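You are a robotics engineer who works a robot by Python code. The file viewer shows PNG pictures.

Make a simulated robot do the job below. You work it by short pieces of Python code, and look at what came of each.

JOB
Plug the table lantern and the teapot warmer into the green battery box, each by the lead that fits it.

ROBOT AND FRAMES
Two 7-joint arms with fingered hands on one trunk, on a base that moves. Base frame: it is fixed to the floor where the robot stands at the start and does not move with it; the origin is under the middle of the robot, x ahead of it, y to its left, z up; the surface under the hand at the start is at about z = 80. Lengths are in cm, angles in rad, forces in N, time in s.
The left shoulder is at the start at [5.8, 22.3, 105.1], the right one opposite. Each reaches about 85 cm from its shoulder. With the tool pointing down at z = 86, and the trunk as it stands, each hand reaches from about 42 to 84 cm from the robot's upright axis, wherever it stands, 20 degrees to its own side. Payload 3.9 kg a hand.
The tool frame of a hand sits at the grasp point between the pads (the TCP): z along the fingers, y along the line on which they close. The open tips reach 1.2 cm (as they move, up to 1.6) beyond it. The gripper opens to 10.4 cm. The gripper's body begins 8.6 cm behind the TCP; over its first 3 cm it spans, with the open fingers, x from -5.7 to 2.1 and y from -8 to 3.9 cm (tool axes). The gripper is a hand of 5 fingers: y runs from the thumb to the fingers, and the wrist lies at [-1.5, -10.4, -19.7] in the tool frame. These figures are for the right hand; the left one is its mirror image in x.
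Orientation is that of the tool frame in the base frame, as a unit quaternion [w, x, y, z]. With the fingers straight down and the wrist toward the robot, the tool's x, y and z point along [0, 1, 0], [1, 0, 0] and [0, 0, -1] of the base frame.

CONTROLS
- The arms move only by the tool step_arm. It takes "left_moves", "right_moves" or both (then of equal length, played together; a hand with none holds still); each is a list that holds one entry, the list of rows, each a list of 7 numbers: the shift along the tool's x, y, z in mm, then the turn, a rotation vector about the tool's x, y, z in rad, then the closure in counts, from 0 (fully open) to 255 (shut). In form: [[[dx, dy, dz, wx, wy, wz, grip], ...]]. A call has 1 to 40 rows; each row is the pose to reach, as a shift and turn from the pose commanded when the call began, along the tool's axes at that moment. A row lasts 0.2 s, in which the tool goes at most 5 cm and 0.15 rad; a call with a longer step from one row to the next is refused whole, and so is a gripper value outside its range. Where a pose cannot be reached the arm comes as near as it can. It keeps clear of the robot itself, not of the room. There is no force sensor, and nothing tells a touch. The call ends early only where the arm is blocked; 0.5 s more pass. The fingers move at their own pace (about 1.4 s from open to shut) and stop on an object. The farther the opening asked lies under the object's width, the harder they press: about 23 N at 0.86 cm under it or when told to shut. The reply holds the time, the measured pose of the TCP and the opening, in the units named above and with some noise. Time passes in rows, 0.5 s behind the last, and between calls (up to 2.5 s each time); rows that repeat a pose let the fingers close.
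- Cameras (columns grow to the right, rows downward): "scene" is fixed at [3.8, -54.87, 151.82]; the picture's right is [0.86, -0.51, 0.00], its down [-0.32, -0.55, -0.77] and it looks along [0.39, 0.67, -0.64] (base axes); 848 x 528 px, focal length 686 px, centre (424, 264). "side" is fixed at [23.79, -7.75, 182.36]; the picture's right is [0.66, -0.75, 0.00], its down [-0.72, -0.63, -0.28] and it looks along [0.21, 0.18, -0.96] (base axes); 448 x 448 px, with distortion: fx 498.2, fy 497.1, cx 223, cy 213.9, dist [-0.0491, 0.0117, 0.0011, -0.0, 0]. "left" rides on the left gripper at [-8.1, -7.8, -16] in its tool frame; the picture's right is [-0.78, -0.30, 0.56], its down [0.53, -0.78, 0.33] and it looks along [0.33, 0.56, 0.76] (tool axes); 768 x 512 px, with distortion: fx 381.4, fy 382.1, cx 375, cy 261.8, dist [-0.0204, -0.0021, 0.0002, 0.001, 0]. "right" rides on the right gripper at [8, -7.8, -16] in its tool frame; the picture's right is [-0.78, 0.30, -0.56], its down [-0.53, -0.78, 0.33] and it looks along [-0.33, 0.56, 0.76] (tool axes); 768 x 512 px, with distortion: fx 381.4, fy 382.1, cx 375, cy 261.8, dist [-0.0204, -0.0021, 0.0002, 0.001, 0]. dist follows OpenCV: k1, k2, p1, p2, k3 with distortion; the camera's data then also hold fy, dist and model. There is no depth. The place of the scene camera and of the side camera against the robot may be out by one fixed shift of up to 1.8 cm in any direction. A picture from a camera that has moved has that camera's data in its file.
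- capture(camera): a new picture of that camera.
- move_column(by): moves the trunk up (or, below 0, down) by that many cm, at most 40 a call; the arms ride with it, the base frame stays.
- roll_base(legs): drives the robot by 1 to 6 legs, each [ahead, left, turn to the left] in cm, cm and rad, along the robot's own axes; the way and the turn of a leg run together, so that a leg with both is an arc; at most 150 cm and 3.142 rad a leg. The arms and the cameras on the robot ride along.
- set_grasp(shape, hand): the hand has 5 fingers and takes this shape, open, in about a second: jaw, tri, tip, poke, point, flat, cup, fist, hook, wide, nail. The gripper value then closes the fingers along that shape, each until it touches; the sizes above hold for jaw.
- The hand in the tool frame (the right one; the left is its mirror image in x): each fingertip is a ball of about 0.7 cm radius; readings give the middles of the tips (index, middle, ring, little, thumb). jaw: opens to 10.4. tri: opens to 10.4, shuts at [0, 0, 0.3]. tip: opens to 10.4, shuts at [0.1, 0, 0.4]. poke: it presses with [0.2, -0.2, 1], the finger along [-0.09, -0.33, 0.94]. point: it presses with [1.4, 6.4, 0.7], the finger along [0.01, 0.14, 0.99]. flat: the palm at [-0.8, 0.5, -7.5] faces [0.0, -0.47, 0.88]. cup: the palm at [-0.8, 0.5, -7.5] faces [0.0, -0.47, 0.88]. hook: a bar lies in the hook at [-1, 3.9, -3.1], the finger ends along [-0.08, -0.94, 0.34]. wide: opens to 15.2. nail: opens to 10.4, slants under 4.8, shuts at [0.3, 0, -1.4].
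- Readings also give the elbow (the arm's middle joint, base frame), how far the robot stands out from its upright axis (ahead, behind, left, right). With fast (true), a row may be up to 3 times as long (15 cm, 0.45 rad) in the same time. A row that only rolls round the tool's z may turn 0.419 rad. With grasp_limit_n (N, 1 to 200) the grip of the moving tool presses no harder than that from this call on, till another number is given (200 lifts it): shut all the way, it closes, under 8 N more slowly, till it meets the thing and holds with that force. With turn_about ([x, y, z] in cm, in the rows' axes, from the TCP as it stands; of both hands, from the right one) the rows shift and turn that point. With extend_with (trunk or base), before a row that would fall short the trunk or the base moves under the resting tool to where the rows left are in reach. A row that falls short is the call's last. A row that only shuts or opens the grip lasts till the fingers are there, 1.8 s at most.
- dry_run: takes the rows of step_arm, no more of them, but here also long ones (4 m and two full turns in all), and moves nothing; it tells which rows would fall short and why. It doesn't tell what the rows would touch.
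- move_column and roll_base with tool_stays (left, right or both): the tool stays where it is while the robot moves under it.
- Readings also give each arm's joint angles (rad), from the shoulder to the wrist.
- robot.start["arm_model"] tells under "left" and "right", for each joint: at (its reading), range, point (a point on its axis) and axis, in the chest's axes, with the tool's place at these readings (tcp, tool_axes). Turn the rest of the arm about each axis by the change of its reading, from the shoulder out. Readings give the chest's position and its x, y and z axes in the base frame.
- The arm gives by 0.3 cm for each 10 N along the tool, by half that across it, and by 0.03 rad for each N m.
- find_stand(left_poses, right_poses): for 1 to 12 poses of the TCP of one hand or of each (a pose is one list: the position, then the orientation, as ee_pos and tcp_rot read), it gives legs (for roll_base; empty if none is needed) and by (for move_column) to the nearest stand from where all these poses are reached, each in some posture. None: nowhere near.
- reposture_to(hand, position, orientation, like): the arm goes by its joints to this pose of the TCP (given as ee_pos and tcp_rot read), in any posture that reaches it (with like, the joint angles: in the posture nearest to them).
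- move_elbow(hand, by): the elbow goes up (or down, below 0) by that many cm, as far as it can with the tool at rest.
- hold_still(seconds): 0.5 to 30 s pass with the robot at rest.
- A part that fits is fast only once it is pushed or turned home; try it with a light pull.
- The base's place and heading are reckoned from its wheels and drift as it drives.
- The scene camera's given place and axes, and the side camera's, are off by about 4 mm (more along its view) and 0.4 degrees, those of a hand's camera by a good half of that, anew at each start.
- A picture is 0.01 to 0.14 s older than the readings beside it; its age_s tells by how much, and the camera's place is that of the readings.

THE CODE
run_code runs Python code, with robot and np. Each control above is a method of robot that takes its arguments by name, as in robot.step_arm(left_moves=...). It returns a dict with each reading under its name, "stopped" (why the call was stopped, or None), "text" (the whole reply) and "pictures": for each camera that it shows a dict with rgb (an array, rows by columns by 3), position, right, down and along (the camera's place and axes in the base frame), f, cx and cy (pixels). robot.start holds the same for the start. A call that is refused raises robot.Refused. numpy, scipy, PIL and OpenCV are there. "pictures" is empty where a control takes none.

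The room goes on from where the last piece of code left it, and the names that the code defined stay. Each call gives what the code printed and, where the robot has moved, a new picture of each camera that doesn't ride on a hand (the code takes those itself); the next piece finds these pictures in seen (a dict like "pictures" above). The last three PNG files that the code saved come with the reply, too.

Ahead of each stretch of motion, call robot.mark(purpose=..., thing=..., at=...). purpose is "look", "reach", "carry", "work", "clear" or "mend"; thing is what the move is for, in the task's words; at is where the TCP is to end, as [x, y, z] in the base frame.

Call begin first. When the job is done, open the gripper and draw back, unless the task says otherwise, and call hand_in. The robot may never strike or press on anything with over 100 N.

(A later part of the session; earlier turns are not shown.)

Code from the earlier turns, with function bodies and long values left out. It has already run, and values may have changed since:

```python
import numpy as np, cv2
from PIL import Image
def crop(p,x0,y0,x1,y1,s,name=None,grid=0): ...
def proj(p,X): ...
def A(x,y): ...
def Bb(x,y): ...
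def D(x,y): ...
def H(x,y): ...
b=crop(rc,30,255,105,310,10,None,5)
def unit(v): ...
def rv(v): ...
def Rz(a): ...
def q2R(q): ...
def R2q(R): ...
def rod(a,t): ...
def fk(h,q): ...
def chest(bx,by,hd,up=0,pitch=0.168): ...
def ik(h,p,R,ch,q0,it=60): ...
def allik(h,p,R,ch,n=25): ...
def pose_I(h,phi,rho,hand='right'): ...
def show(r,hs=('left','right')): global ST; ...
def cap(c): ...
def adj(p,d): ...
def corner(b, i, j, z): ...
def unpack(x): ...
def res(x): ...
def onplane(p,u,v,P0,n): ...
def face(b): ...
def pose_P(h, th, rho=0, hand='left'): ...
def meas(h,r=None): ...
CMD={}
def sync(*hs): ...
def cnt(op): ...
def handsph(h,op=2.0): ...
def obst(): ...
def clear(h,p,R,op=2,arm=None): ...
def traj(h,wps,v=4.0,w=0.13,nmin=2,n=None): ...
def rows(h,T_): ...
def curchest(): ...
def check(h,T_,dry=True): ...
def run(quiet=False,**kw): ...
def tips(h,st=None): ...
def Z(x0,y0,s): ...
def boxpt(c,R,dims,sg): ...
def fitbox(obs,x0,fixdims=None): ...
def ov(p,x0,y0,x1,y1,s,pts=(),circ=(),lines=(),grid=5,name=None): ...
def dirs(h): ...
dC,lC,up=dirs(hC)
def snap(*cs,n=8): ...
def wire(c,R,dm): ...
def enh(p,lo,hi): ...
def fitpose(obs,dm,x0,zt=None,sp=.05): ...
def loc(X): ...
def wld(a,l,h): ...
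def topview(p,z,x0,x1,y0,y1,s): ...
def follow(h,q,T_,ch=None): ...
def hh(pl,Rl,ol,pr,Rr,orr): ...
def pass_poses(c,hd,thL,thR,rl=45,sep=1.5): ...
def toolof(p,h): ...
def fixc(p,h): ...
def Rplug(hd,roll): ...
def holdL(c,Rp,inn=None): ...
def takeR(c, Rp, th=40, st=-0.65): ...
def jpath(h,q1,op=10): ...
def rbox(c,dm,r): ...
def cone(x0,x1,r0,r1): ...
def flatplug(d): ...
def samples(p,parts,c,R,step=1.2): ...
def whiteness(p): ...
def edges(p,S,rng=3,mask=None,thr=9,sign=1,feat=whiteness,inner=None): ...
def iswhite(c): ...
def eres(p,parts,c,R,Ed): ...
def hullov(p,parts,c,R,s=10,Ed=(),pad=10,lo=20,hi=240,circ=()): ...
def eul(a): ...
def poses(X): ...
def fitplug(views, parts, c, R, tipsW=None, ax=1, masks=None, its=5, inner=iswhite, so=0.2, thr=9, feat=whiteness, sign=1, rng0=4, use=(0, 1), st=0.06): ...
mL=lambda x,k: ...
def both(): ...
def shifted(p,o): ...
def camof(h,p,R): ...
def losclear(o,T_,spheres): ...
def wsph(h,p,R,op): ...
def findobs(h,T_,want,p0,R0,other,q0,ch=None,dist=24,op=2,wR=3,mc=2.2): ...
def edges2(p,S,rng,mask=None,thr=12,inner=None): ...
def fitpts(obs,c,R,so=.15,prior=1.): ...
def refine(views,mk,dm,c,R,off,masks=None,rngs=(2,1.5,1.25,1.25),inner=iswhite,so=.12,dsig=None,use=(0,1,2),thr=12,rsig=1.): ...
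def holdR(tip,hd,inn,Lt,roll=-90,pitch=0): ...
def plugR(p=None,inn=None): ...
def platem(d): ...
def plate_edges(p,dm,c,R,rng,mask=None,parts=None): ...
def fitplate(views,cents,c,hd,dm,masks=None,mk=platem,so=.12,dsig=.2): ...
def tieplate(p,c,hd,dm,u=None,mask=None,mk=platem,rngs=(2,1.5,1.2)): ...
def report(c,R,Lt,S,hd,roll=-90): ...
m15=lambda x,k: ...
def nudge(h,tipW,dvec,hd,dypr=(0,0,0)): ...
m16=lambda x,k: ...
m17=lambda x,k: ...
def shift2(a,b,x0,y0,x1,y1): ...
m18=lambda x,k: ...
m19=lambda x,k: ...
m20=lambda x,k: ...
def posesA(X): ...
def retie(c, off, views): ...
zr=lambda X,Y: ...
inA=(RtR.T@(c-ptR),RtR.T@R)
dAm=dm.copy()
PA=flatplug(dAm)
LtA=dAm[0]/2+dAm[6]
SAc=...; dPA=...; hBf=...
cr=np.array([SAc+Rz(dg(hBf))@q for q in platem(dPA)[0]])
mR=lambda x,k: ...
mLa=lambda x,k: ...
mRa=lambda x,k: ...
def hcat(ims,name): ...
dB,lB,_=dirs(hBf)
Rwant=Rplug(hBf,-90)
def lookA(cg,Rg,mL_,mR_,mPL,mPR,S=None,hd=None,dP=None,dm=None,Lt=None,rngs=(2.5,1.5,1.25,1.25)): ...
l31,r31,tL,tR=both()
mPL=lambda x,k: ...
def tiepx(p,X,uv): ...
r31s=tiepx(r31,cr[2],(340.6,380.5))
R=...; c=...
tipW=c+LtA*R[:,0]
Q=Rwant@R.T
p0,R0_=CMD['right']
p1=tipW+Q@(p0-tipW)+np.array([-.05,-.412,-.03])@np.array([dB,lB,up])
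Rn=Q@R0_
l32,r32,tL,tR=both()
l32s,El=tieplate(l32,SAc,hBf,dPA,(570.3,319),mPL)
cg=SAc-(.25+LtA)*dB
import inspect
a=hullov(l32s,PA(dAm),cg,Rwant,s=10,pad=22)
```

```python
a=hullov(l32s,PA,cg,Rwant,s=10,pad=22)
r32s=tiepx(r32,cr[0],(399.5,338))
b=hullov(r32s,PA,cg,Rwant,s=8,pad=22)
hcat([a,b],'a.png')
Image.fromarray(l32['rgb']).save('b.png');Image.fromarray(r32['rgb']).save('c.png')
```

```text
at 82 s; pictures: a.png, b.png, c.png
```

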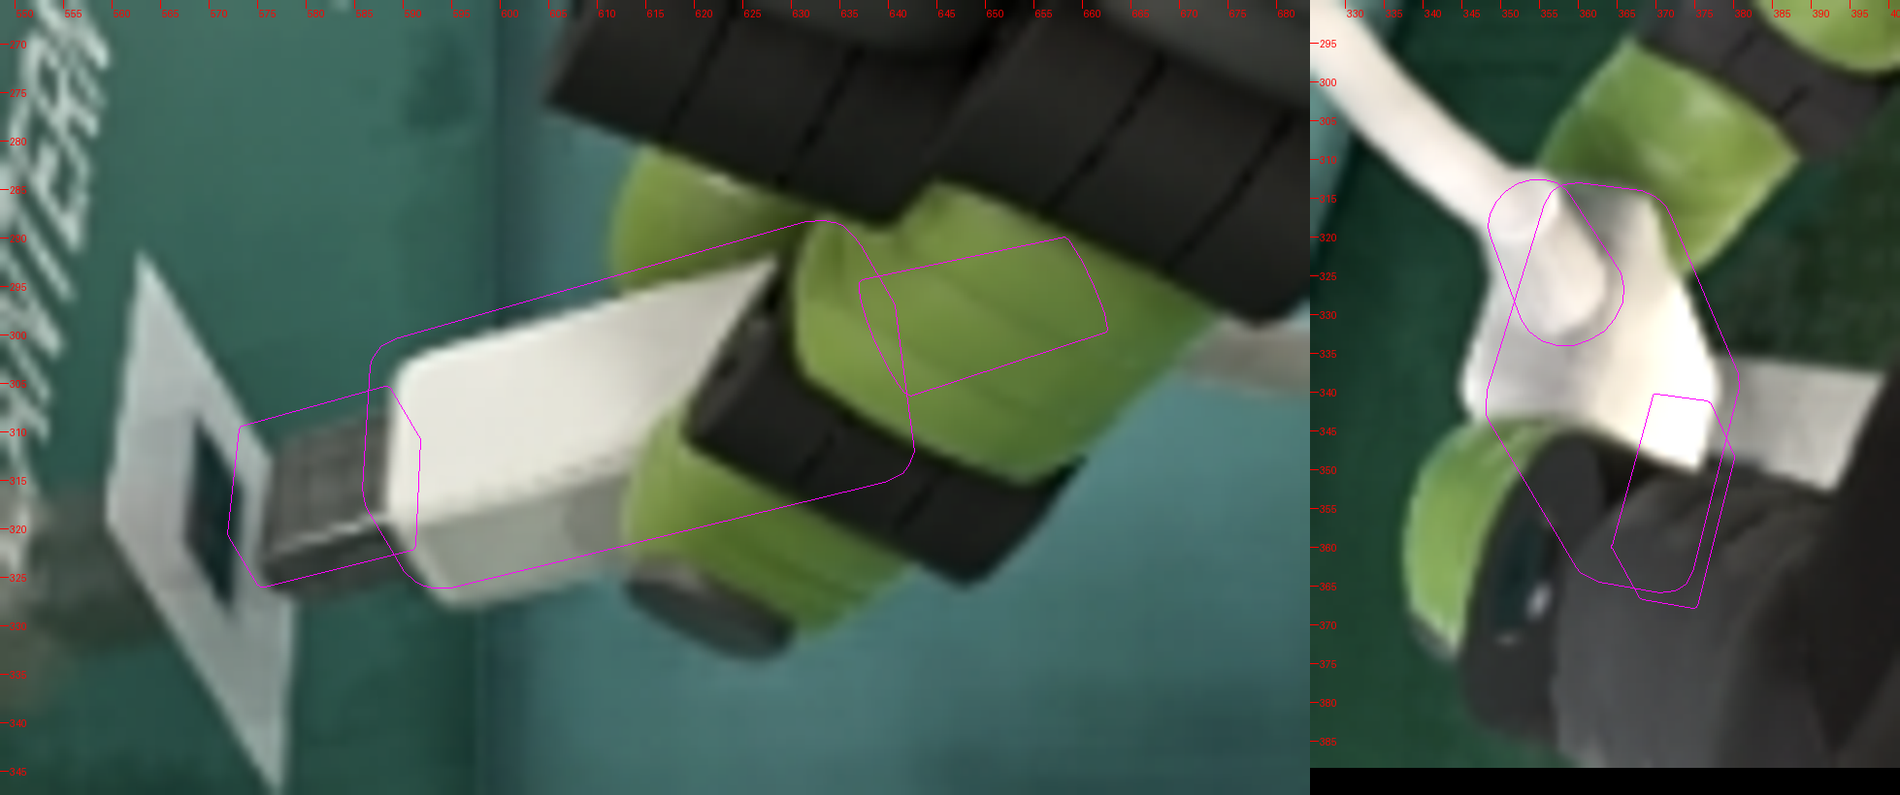

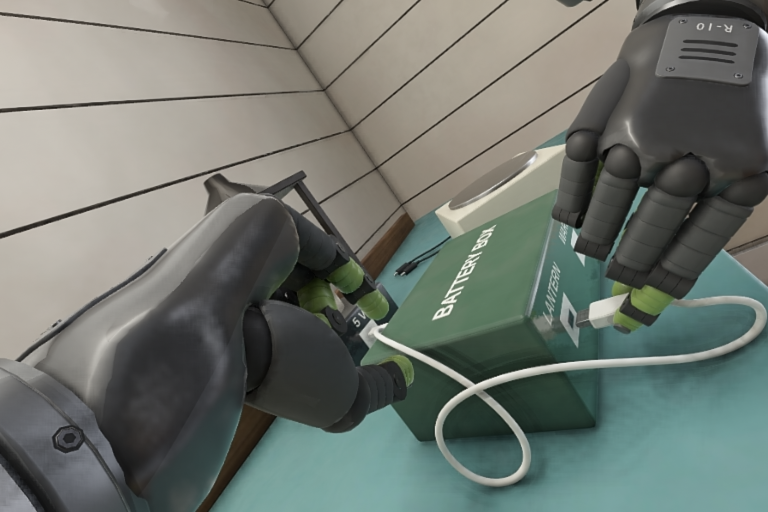

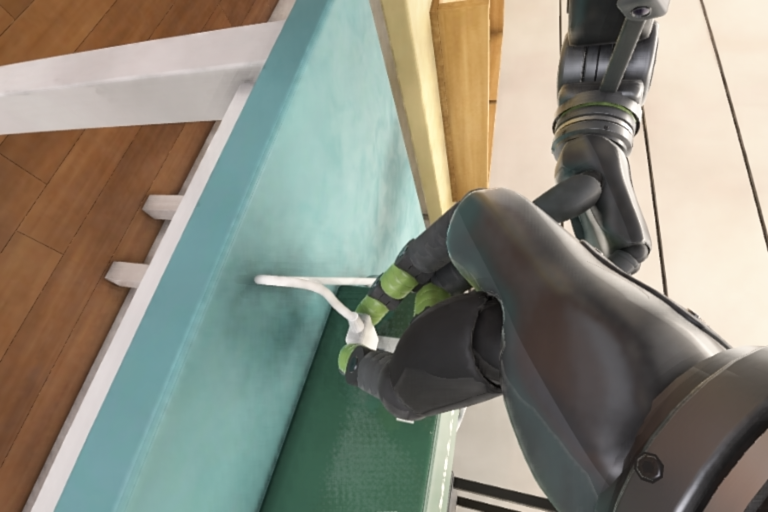

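```python
lines=[np.array([cr[0],cr[1],cr[2],cr[3],cr[0]])]
a=ov(enh(r32s,10,250),335,300,420,385,11,lines=lines,pts=[SAc])
b=ov(enh(r31s,10,250),335,300,420,385,11,lines=lines,pts=[SAc])
hcat([a,b],'a.png')
print(proj(r32s,np.array(cr)),proj(r31s,np.array(cr)))
print('r32 cam',r32s['position'],r32['position'],'l32',l32s['position'],l32['position'])
```

```text
[[399.506 338.039]
 [363.638 332.956]
 [349.721 381.415]
 [387.967 388.52 ]] [[398.284 348.28 ]
 [363.75  337.35 ]
 [340.583 380.464]
 [377.35  394.135]]
r32 cam [ 2.028  8.469 90.237] [ 1.94  8.57 90.17] l32 [ 8.908 39.555 97.513] [ 8.857 39.552 97.475]
at 82 s; pictures: a.png
```

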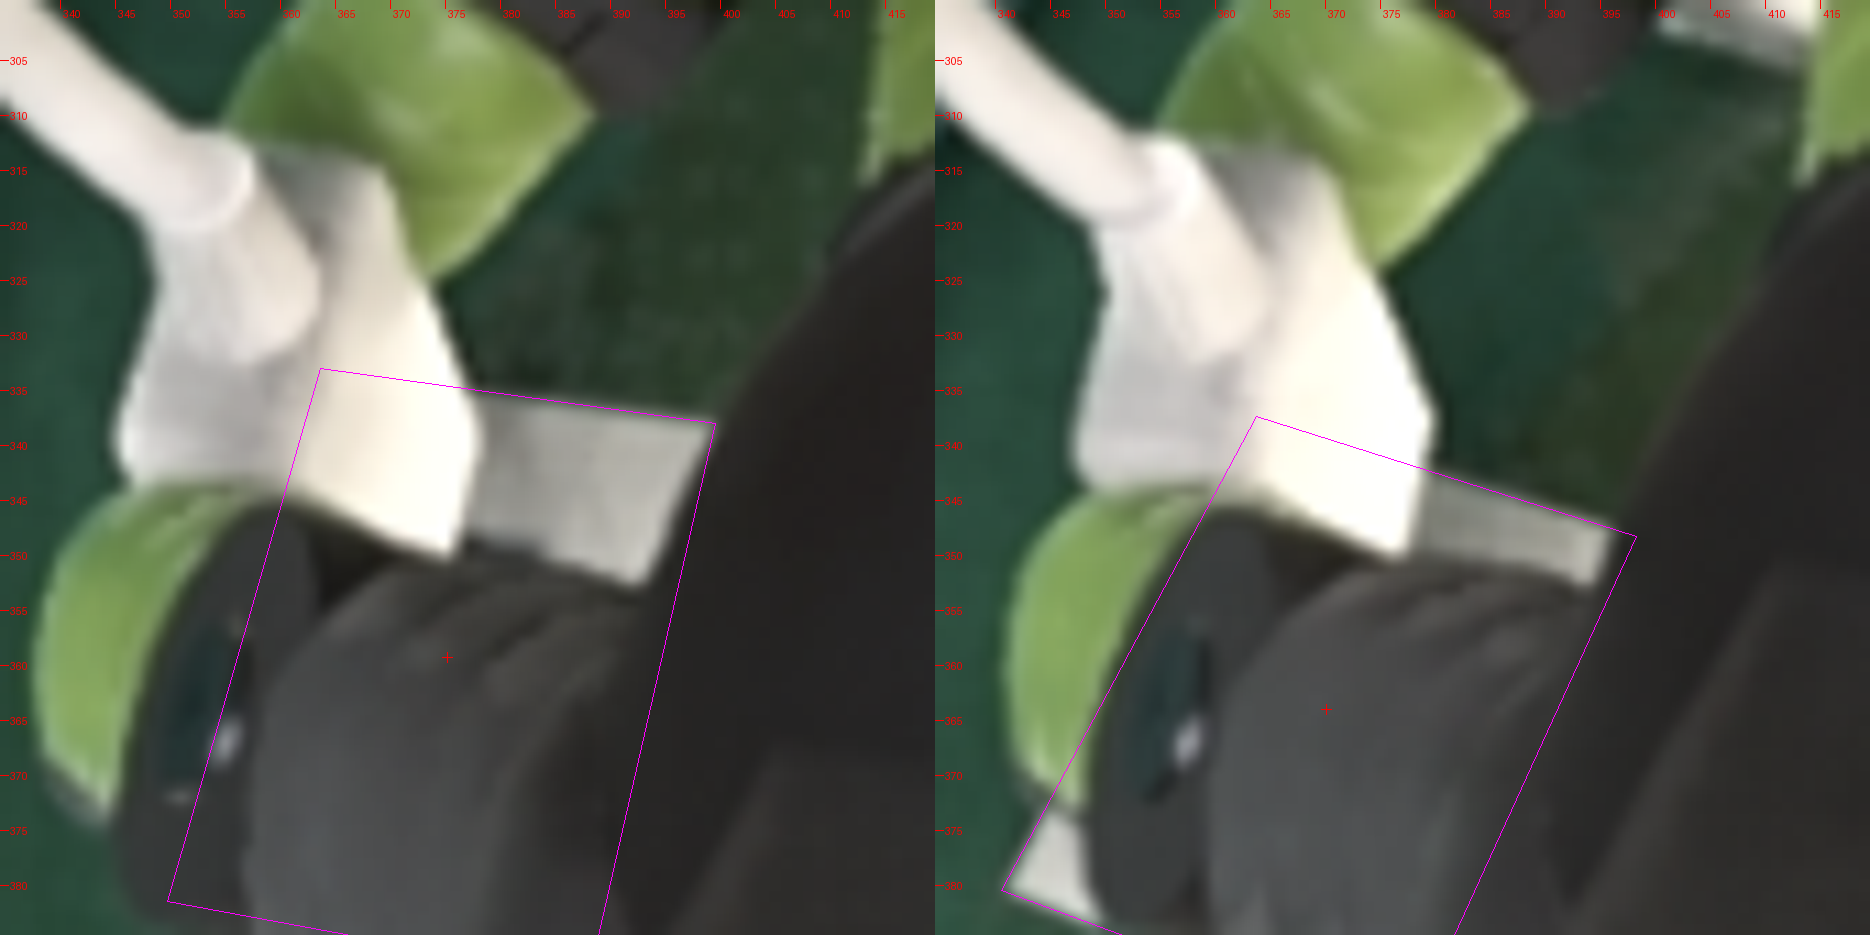

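```python
print('tie31',r31s['position']-r31['position'],'tie32',r32s['position']-r32['position'])
r32t=shifted(r32,r31['position']-r31s['position']); print(proj(r32t,np.array(cr)))
# start guess
c0=cg-0.17*dB-0.13*np.array([0,0,1.])
mL=lambda x,k:(x[0]<612 or (x[1]<298 and x[0]<627)) and not (k==2 and x[1]<313 and x[0]<580)
mR=lambda x,k:x[1]<343 and not(x[0]<352 and x[1]<321)
for rr in (r32s,r32t):
    c,R,off,ED,_=refine([l32s,rr],flatplug,dAm,c0,Rwant,np.zeros((2,3)),[mL,mR],so=.08)
    report(c,R,LtA,SAc,hBf)
    a=hullov(l32s,PA,c,R,s=10,pad=15,Ed=ED[0]);b=hullov(rr,PA,c+off[1],R,s=10,pad=12,Ed=ED[1])
    hcat([a,b],'a.png' if rr is r32s else 'b.png')
```

```text
tie31 [ 0.058 -0.017  0.099] tie32 [ 0.088 -0.101  0.067]
[[398.712 339.43 ]
 [362.828 334.299]
 [348.833 382.916]
 [387.096 390.08 ]]
fit c [18.081 19.249 83.797] ypr [  8.923   0.246 -90.003] off [ 0.028 -0.101 -0.   ] n [78, 55] med 0.19 sig [0.048 0.085 0.058] [0.481 0.33  0.389] dims []
tip ahead,left,up (cm) [-0.364  0.017 -0.134]  yaw,pitch(down+),roll [-1.393  0.246 -0.003]
fit c [18.057 19.297 83.831] ypr [  8.884   0.296 -89.804] off [ 0.027 -0.063 -0.004] n [78, 55] med 0.18 sig [0.039 0.068 0.047] [0.466 0.316 0.376] dims []
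tip ahead,left,up (cm) [-0.379  0.067 -0.102]  yaw,pitch(down+),roll [-1.433  0.296  0.196]
at 82 s; pictures: a.png, b.png
```

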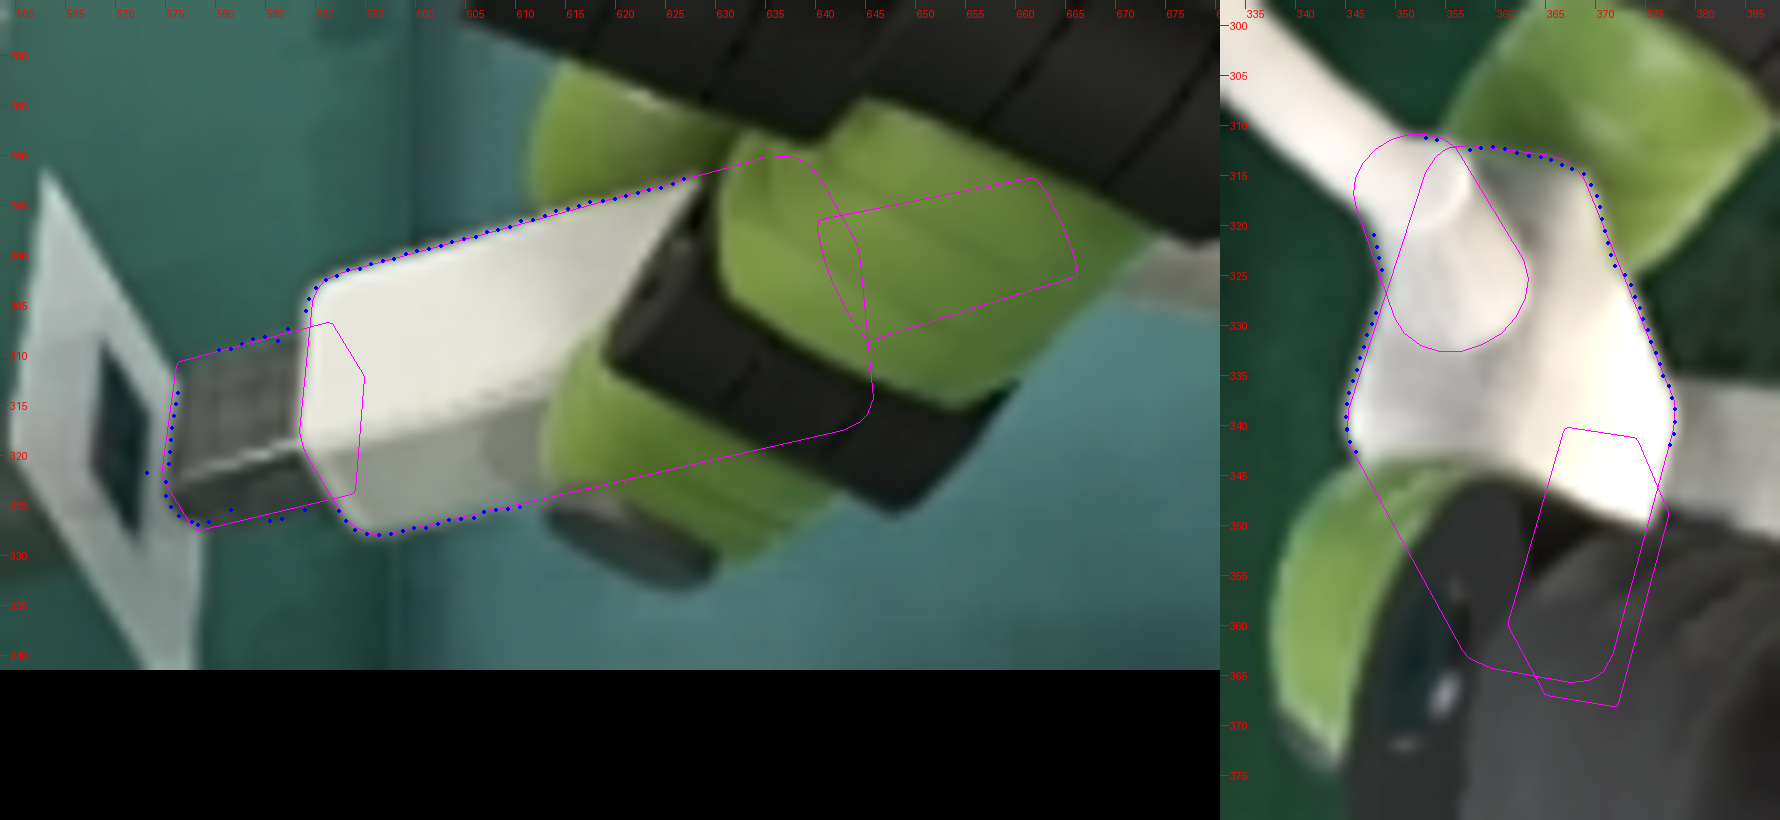

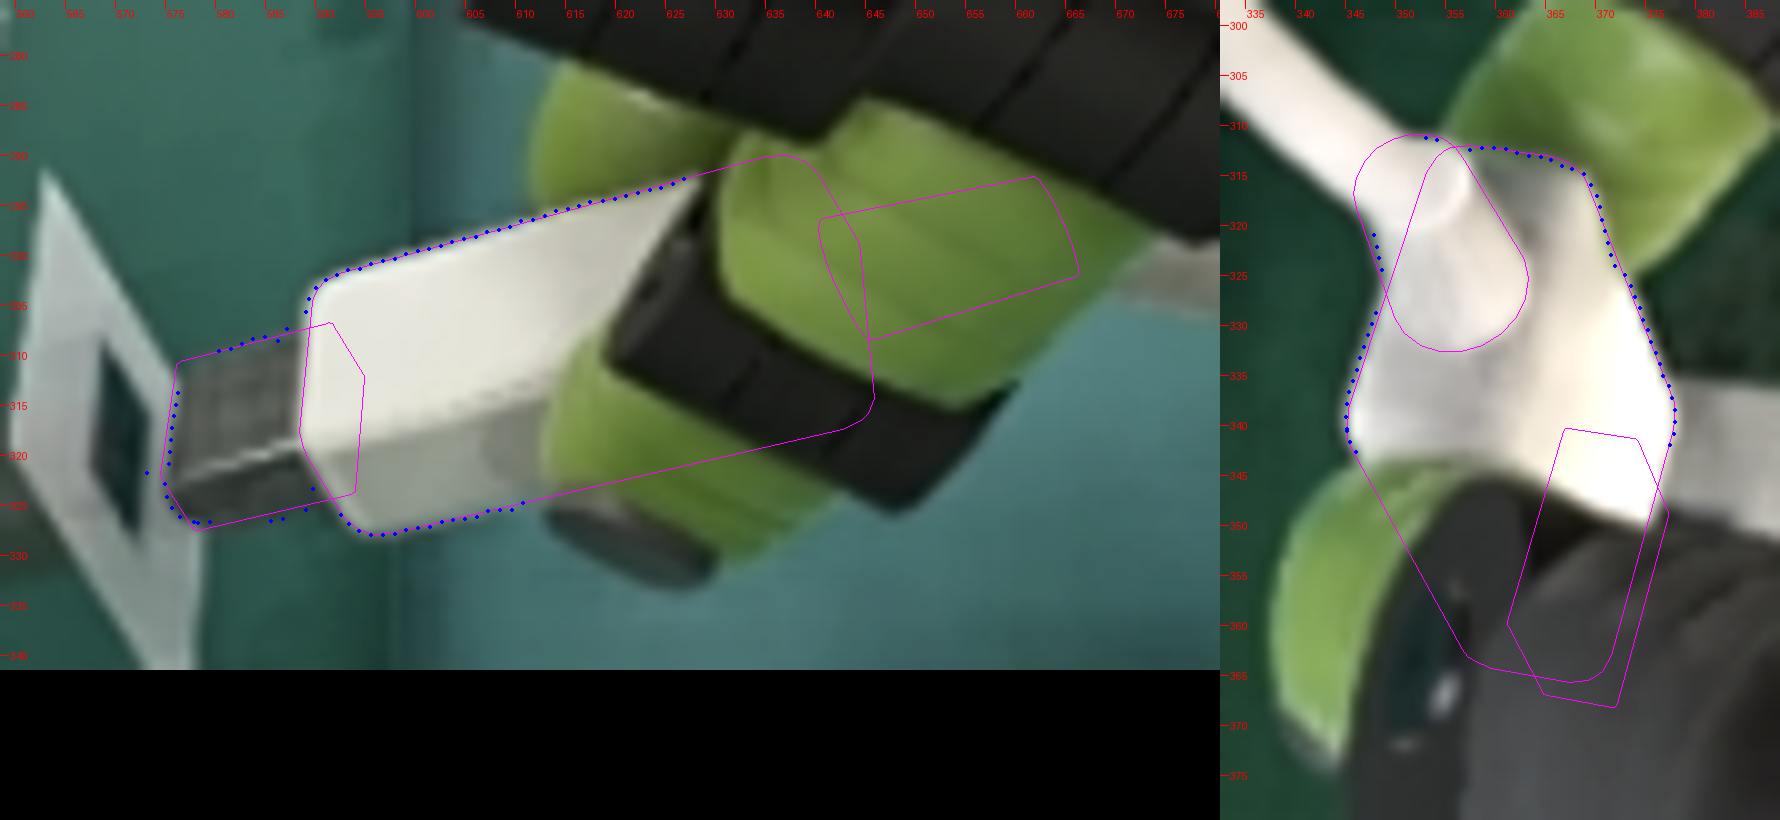

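```python
tipW=SAc+np.array([-.345,-.04,-.165])@np.array(dirs(hBf))
p,Rn=nudge('right',tipW,[.30,.04,.165],hBf,(1.4,-.25,0))
robot.mark(purpose='carry',thing='large plug of the white lead into the LANTERN socket of the battery box',at=list(p))
r=run(right=traj('right',[(p,Rn,255)],n=2))
l33,r33,_,_=both()
l33s,Ed=tieplate(l33,SAc,hBf,dPA,mask=mPL)
print(l33s['position']-l33['position'])
cg=SAc-(.045+LtA)*dB
a=hullov(l33s,PA,cg,Rwant,s=10,pad=22,Ed=Ed)
b=ov(enh(r33,10,250),335,300,420,385,9,lines=[np.array([cr[0],cr[1],cr[2],cr[3],cr[0]])],pts=[SAc])
hcat([a,b],'a.png')
```

```text
t 83.3 stopped None
right [17.56, 19.09, 84.27] [0.36, -0.071, 0.928, 0.059] open 0.98 
  tips [[0.1, 1.19, 0.36], [-0.83, -0.18, -5.8], [-2.5, -0.3, -6.52], [-3.67, -0.55, -7.07], [-0.07, -1.46, 0.26]] 
  q [1.215, 0.047, -1.908, 1.791, 0.087, -0.97, 0.517] elbow [19.2, -21.17, 107.58]
right err [ 0.091  0.178 -0.105] rot [ 2. -0.  1.] mrad open 0.98
[0.044 0.    0.038]
at 83 s; pictures: scene, side, a.png
```

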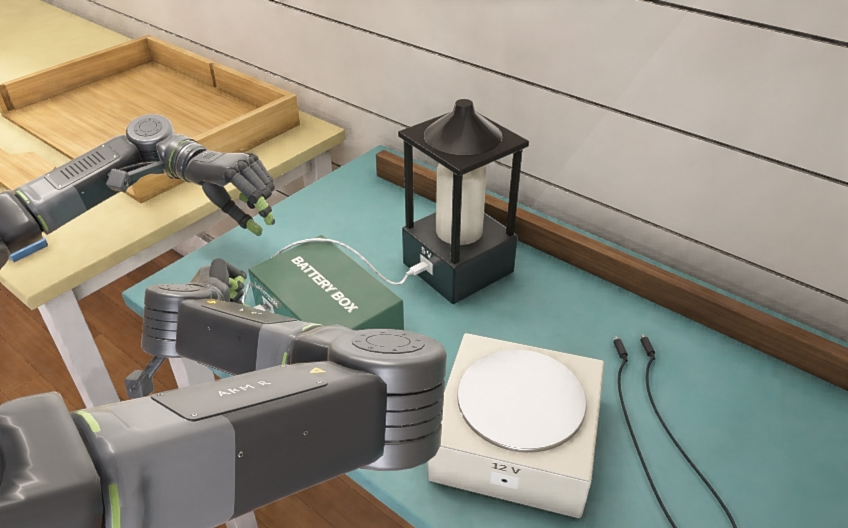

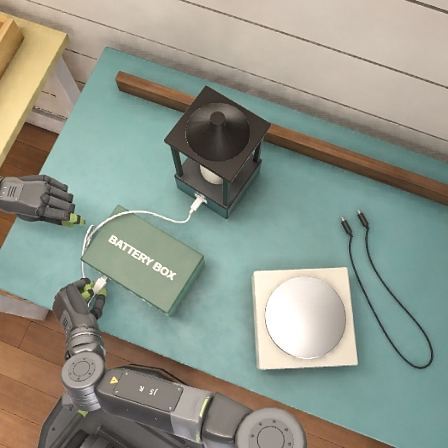

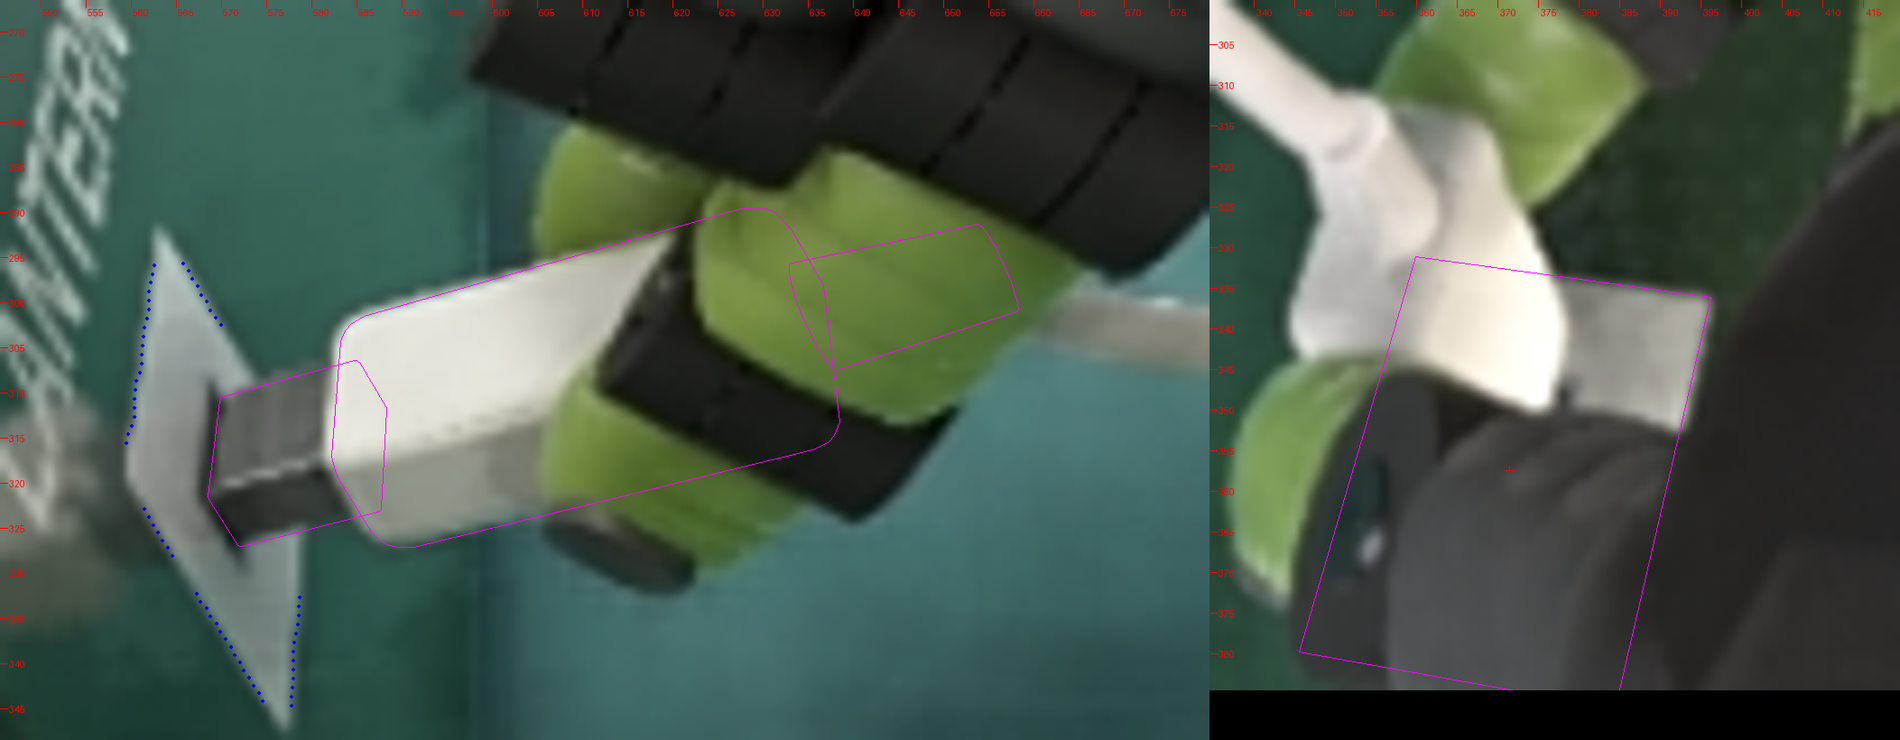

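```python
print(proj(r33,cr[0]))
r33s=tiepx(r33,cr[0],(396.2,336.0))
mL=lambda x,k:(x[0]<604 or (x[1]<298 and x[0]<618)) and not (k==2 and x[0]<574)
c,R,off,ED,_=refine([l33s,r33s],flatplug,dAm,cg+.04*dB,Rwant,np.zeros((2,3)),[mL,mR],so=.02)
report(c,R,LtA,SAc,hBf)
a=hullov(l33s,PA,c,R,s=10,pad=15,Ed=ED[0]);b=hullov(r33s,PA,c+off[1],R,s=12,pad=22,Ed=ED[1])
b=ov(enh(r33s,10,250),365,325,405,360,22,lines=[np.array([cr[0],cr[1],cr[2],cr[3],cr[0]]),SAc+np.array([[0,.683,.308],[0,.683,-.308],[0,-.683,-.308],[0,-.683,.308],[0,.683,.308]])@np.array(dirs(hBf))],pts=[SAc])
hcat([a,b],'a.png')
```

```text
[[396.209 336.076]]
fit c [18.445 19.218 83.913] ypr [  9.804  -1.444 -89.039] off [ 0.002 -0.003 -0.001] n [62, 55] med 0.17 sig [0.014 0.016 0.012] [0.413 0.321 0.371] dims []
tip ahead,left,up (cm) [-0.011 -0.045  0.048]  yaw,pitch(down+),roll [-0.512 -1.444  0.961]
at 83 s; pictures: a.png
```

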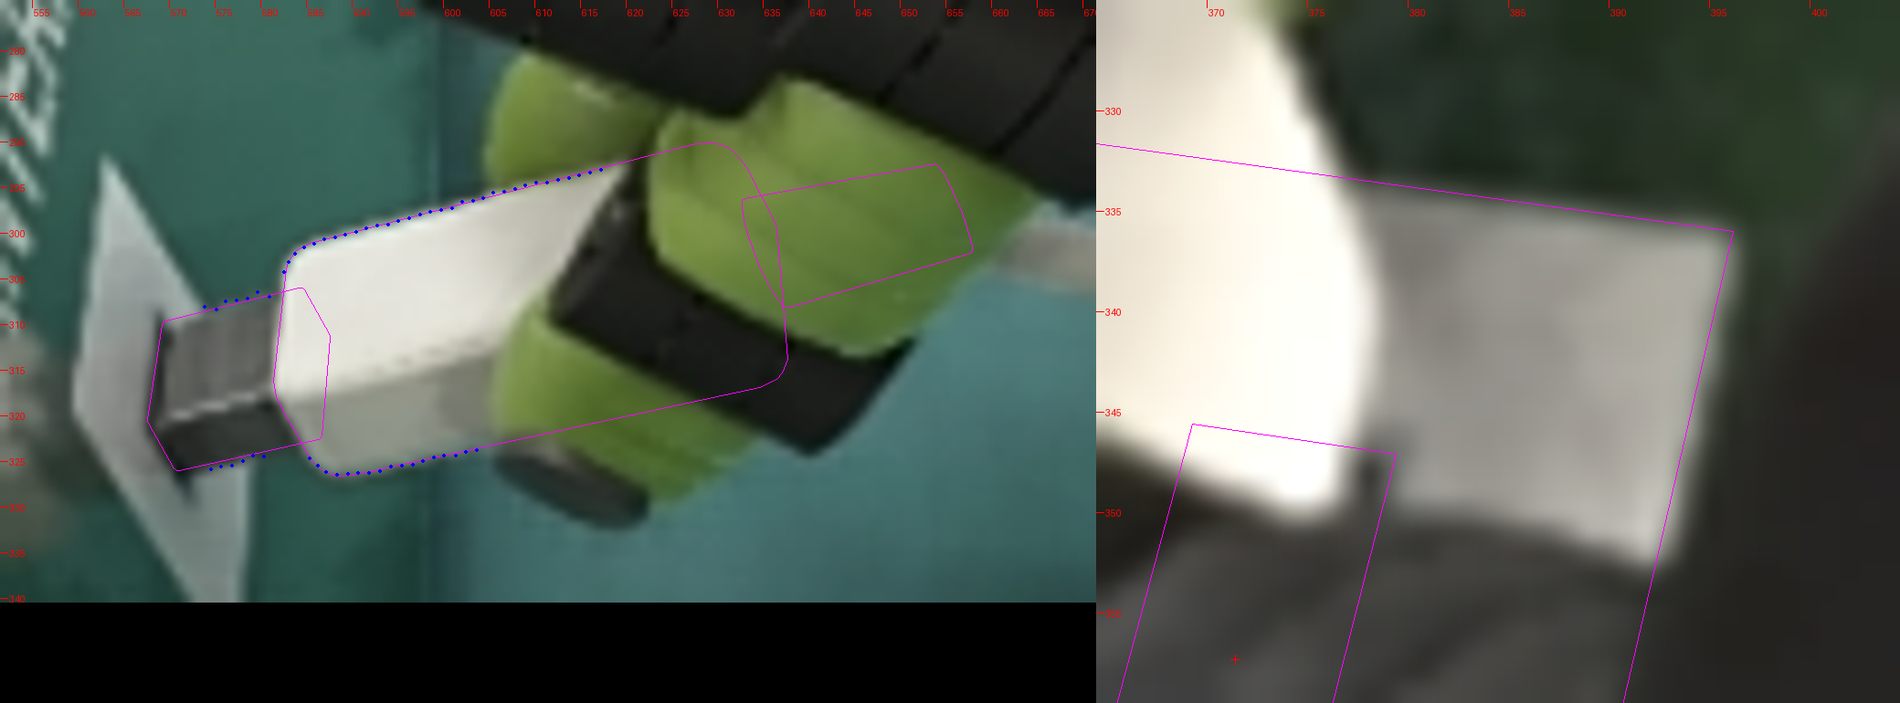

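```python
p,Rn=nudge('right',SAc,[.55,.02,-.025],hBf)
robot.mark(purpose='work',thing='push the large plug of the white lead into the LANTERN socket',at=list(p))
r=run(right=traj('right',[(p,Rn,255)],n=3))
l34,r34,_,_=both()
mP2=lambda x,k: mPL(x,k) and (x[0]<566 or x[1]>331)
l34s,Ed=tieplate(l34,SAc,hBf,dPA,mask=mP2)
print(l34s['position']-l34['position'])
cg=SAc-(-.5+LtA)*dB
a=hullov(l34s,PA,cg,Rwant,s=10,pad=22,Ed=Ed)
b=ov(enh(r34,10,250),335,300,420,385,9,lines=[np.array([cr[0],cr[1],cr[2],cr[3],cr[0]])],pts=[SAc])
hcat([a,b],'a.png')
```

```text
t 84.3 stopped None
right [17.76, 19.34, 84.39] [0.36, -0.071, 0.928, 0.06] open 0.99 
  tips [[0.1, 1.19, 0.36], [-0.83, -0.18, -5.8], [-2.5, -0.3, -6.52], [-3.67, -0.55, -7.07], [0.1, -1.35, 0.29]] 
  q [1.218, 0.049, -1.904, 1.784, 0.096, -0.96, 0.511] elbow [19.12, -21.04, 107.73]
right err [-0.246  0.31   0.04 ] rot [ 4. -0.  2.] mrad open 0.99
[ 0.047  0.035 -0.011]
at 84 s; pictures: scene, side, a.png
```

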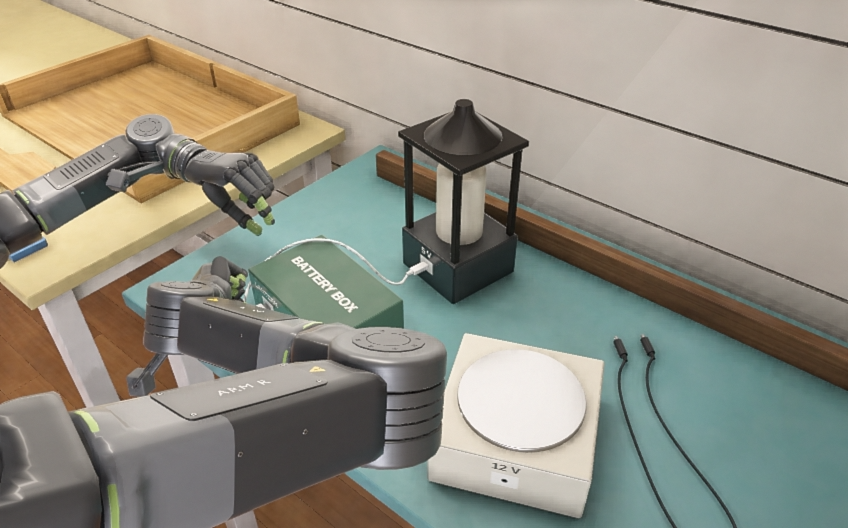

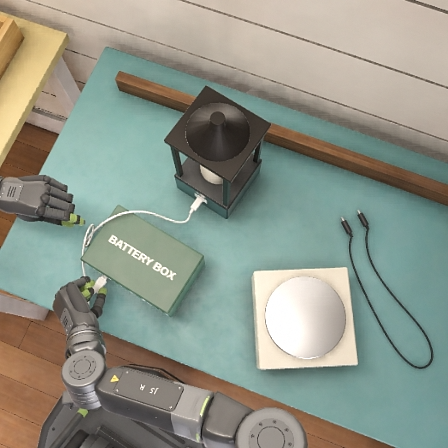

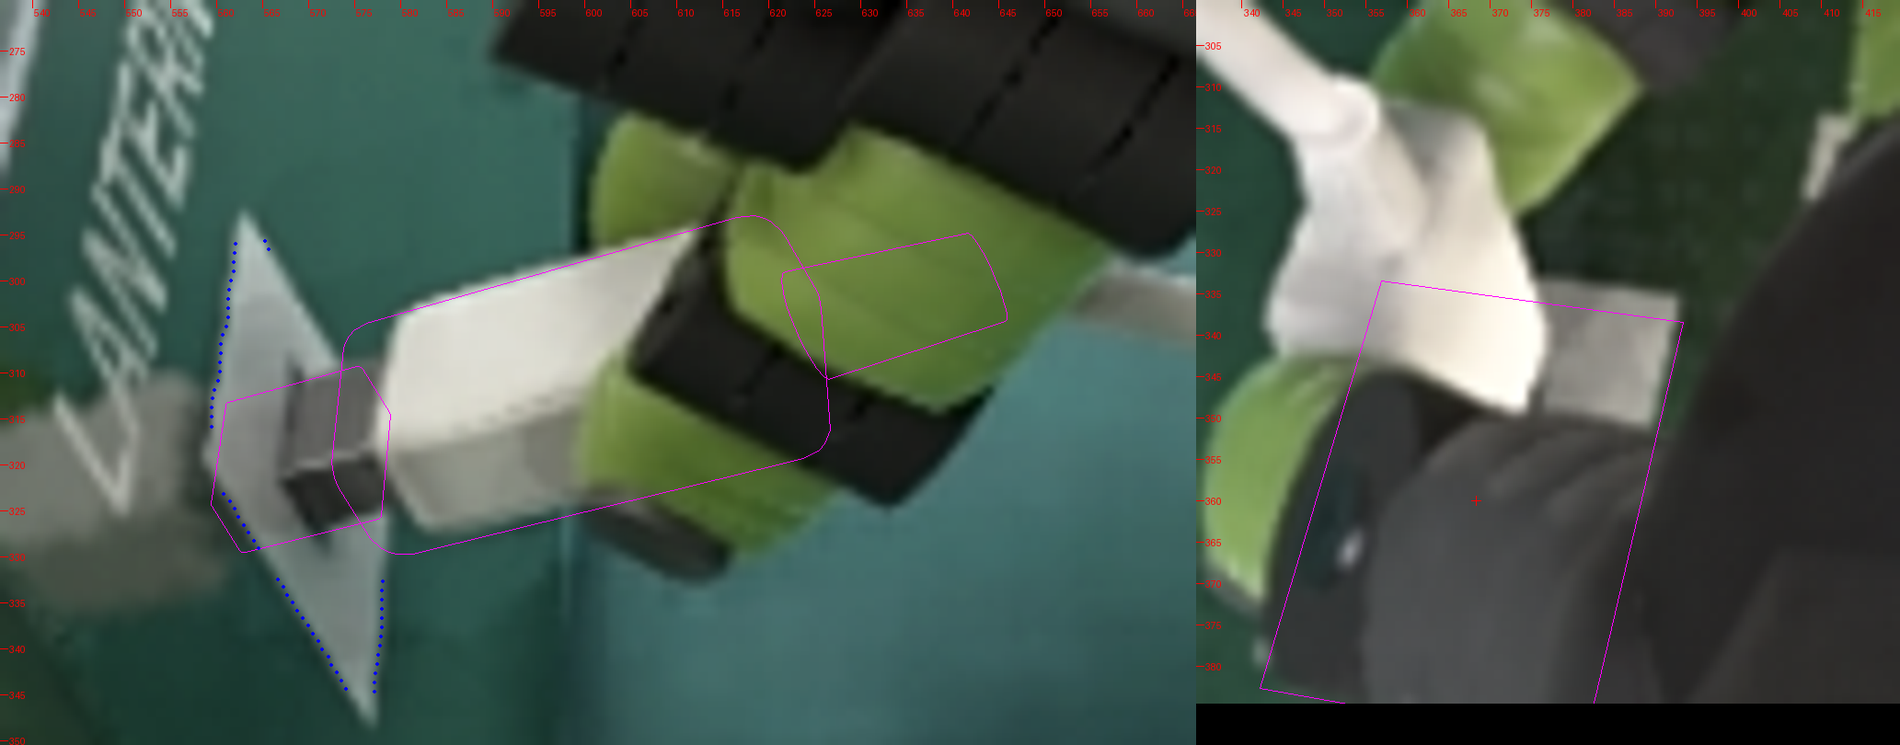

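```python
r34s=tiepx(r34,cr[0],(392.7,335.4))
mL=lambda x,k:(x[0]<598 or (x[1]<298 and x[0]<611)) and not (k==2 and x[0]<572)
c,R,off,ED,_=refine([l34s,r34s],flatplug,dAm,SAc-(-.22+LtA)*dB+[0,0,.02],Rwant,np.zeros((2,3)),[mL,mR],so=.02)
report(c,R,LtA,SAc,hBf)
a=hullov(l34s,PA,c,R,s=10,pad=15,Ed=ED[0]);b=hullov(r34s,PA,c+off[1],R,s=10,pad=22,Ed=ED[1])
hcat([a,b],'a.png')
```

```text
fit c [18.591 19.334 84.012] ypr [  8.385   0.721 -86.525] off [-0.008 -0.003 -0.014] n [55, 54] med 0.18 sig [0.016 0.018 0.013] [0.442 0.35  0.4  ] dims []
tip ahead,left,up (cm) [ 0.153 -0.012  0.063]  yaw,pitch(down+),roll [-1.932  0.721  3.475]
at 84 s; pictures: a.png
```

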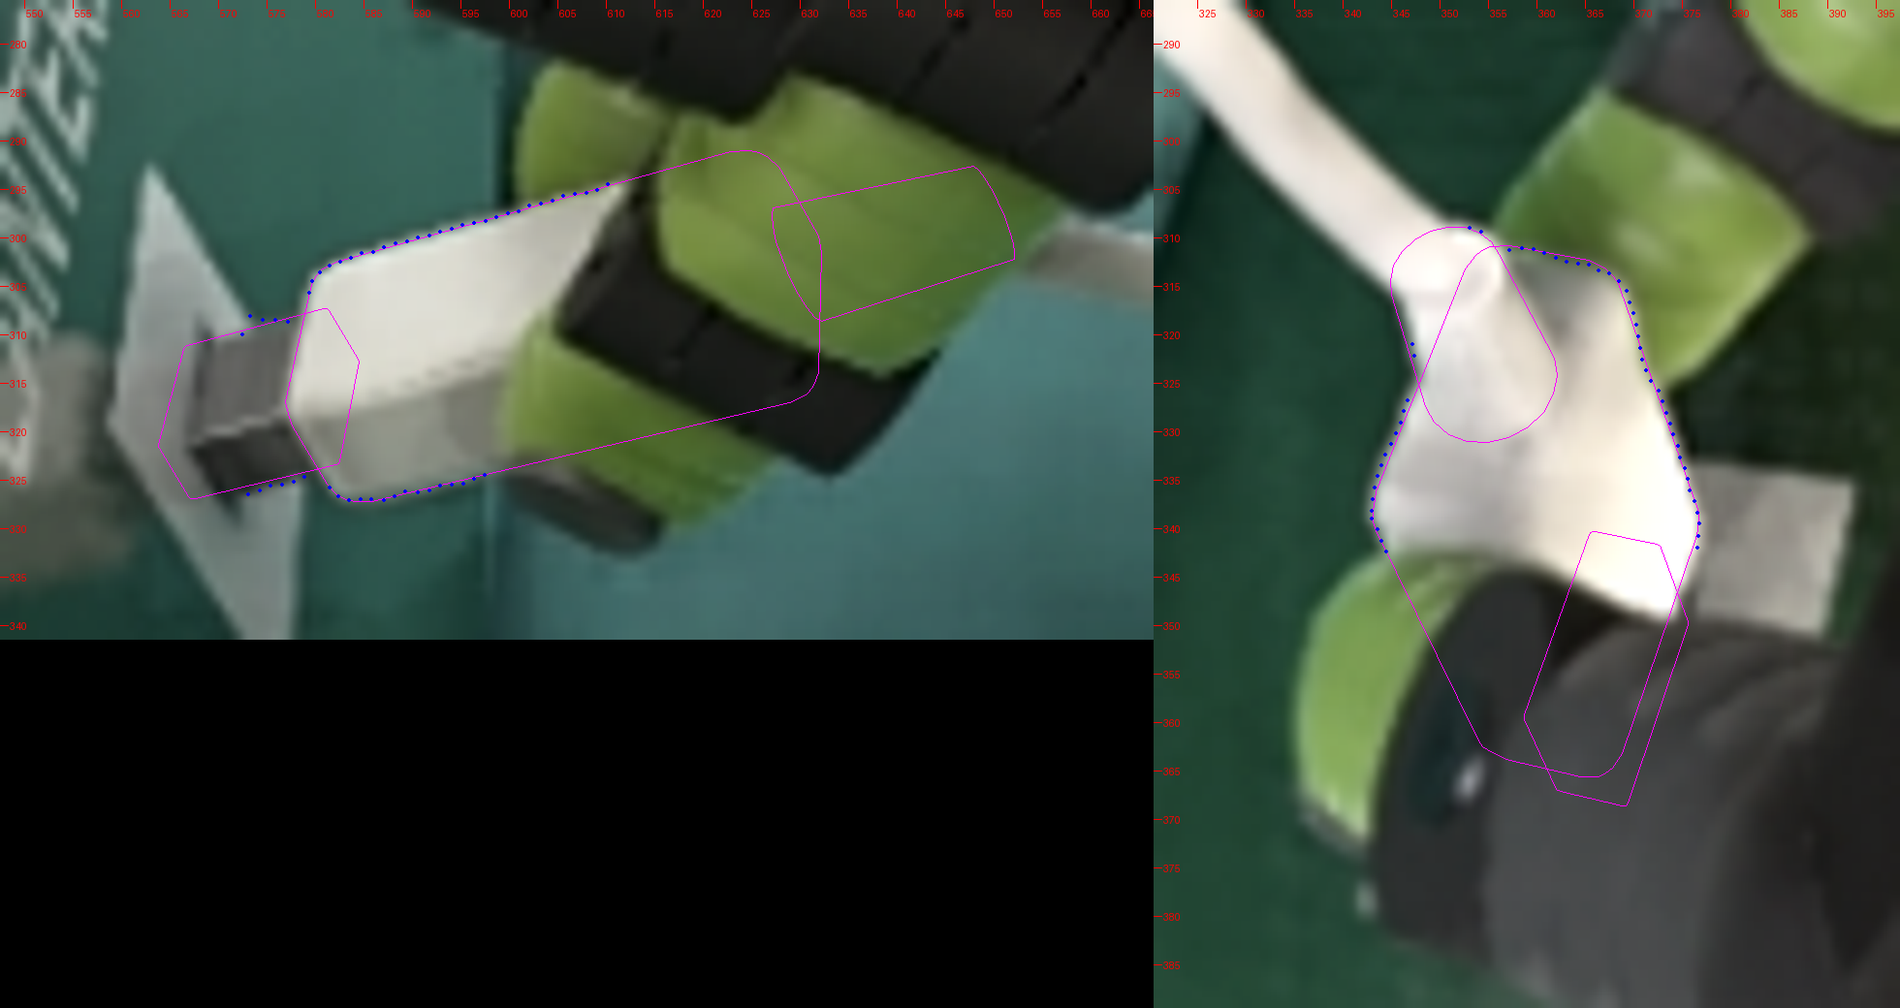

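```python
p,Rn=nudge('right',SAc,[.6,-.15,-.2],hBf)
r=run(right=traj('right',[(p,Rn,255)],n=3),grasp_limit_n=23)
l35,r35,_,_=both()
mP3=lambda x,k: mPL(x,k) and ((x[0]<565 and x[1]<322) or x[1]>333)
l35s,Ed=tieplate(l35,SAc,hBf,dPA,mask=mP3)
print(l35s['position']-l35['position'])
cg=SAc-(-.5+LtA)*dB
a=hullov(l35s,PA,cg,Rwant,s=10,pad=22,Ed=Ed)
b=ov(enh(r35,10,250),325,295,410,380,9,lines=[np.array([cr[0],cr[1],cr[2],cr[3],cr[0]])],pts=[SAc])
hcat([a,b],'a.png')
```

```text
t 85.1 stopped None
right [17.96, 19.29, 84.37] [0.358, -0.073, 0.929, 0.059] open 1.0 
  tips [[0.1, 1.19, 0.36], [-0.83, -0.18, -5.8], [-2.5, -0.3, -6.52], [-3.67, -0.55, -7.07], [0.21, -1.34, 0.3]] 
  q [1.218, 0.052, -1.902, 1.777, 0.098, -0.942, 0.508] elbow [19.11, -21.39, 107.16]
right err [-0.663  0.3    0.22 ] rot [1. 4. 5.] mrad open 1.0
[-0.004 -0.01   0.011]
at 85 s; pictures: scene, side, a.png
```

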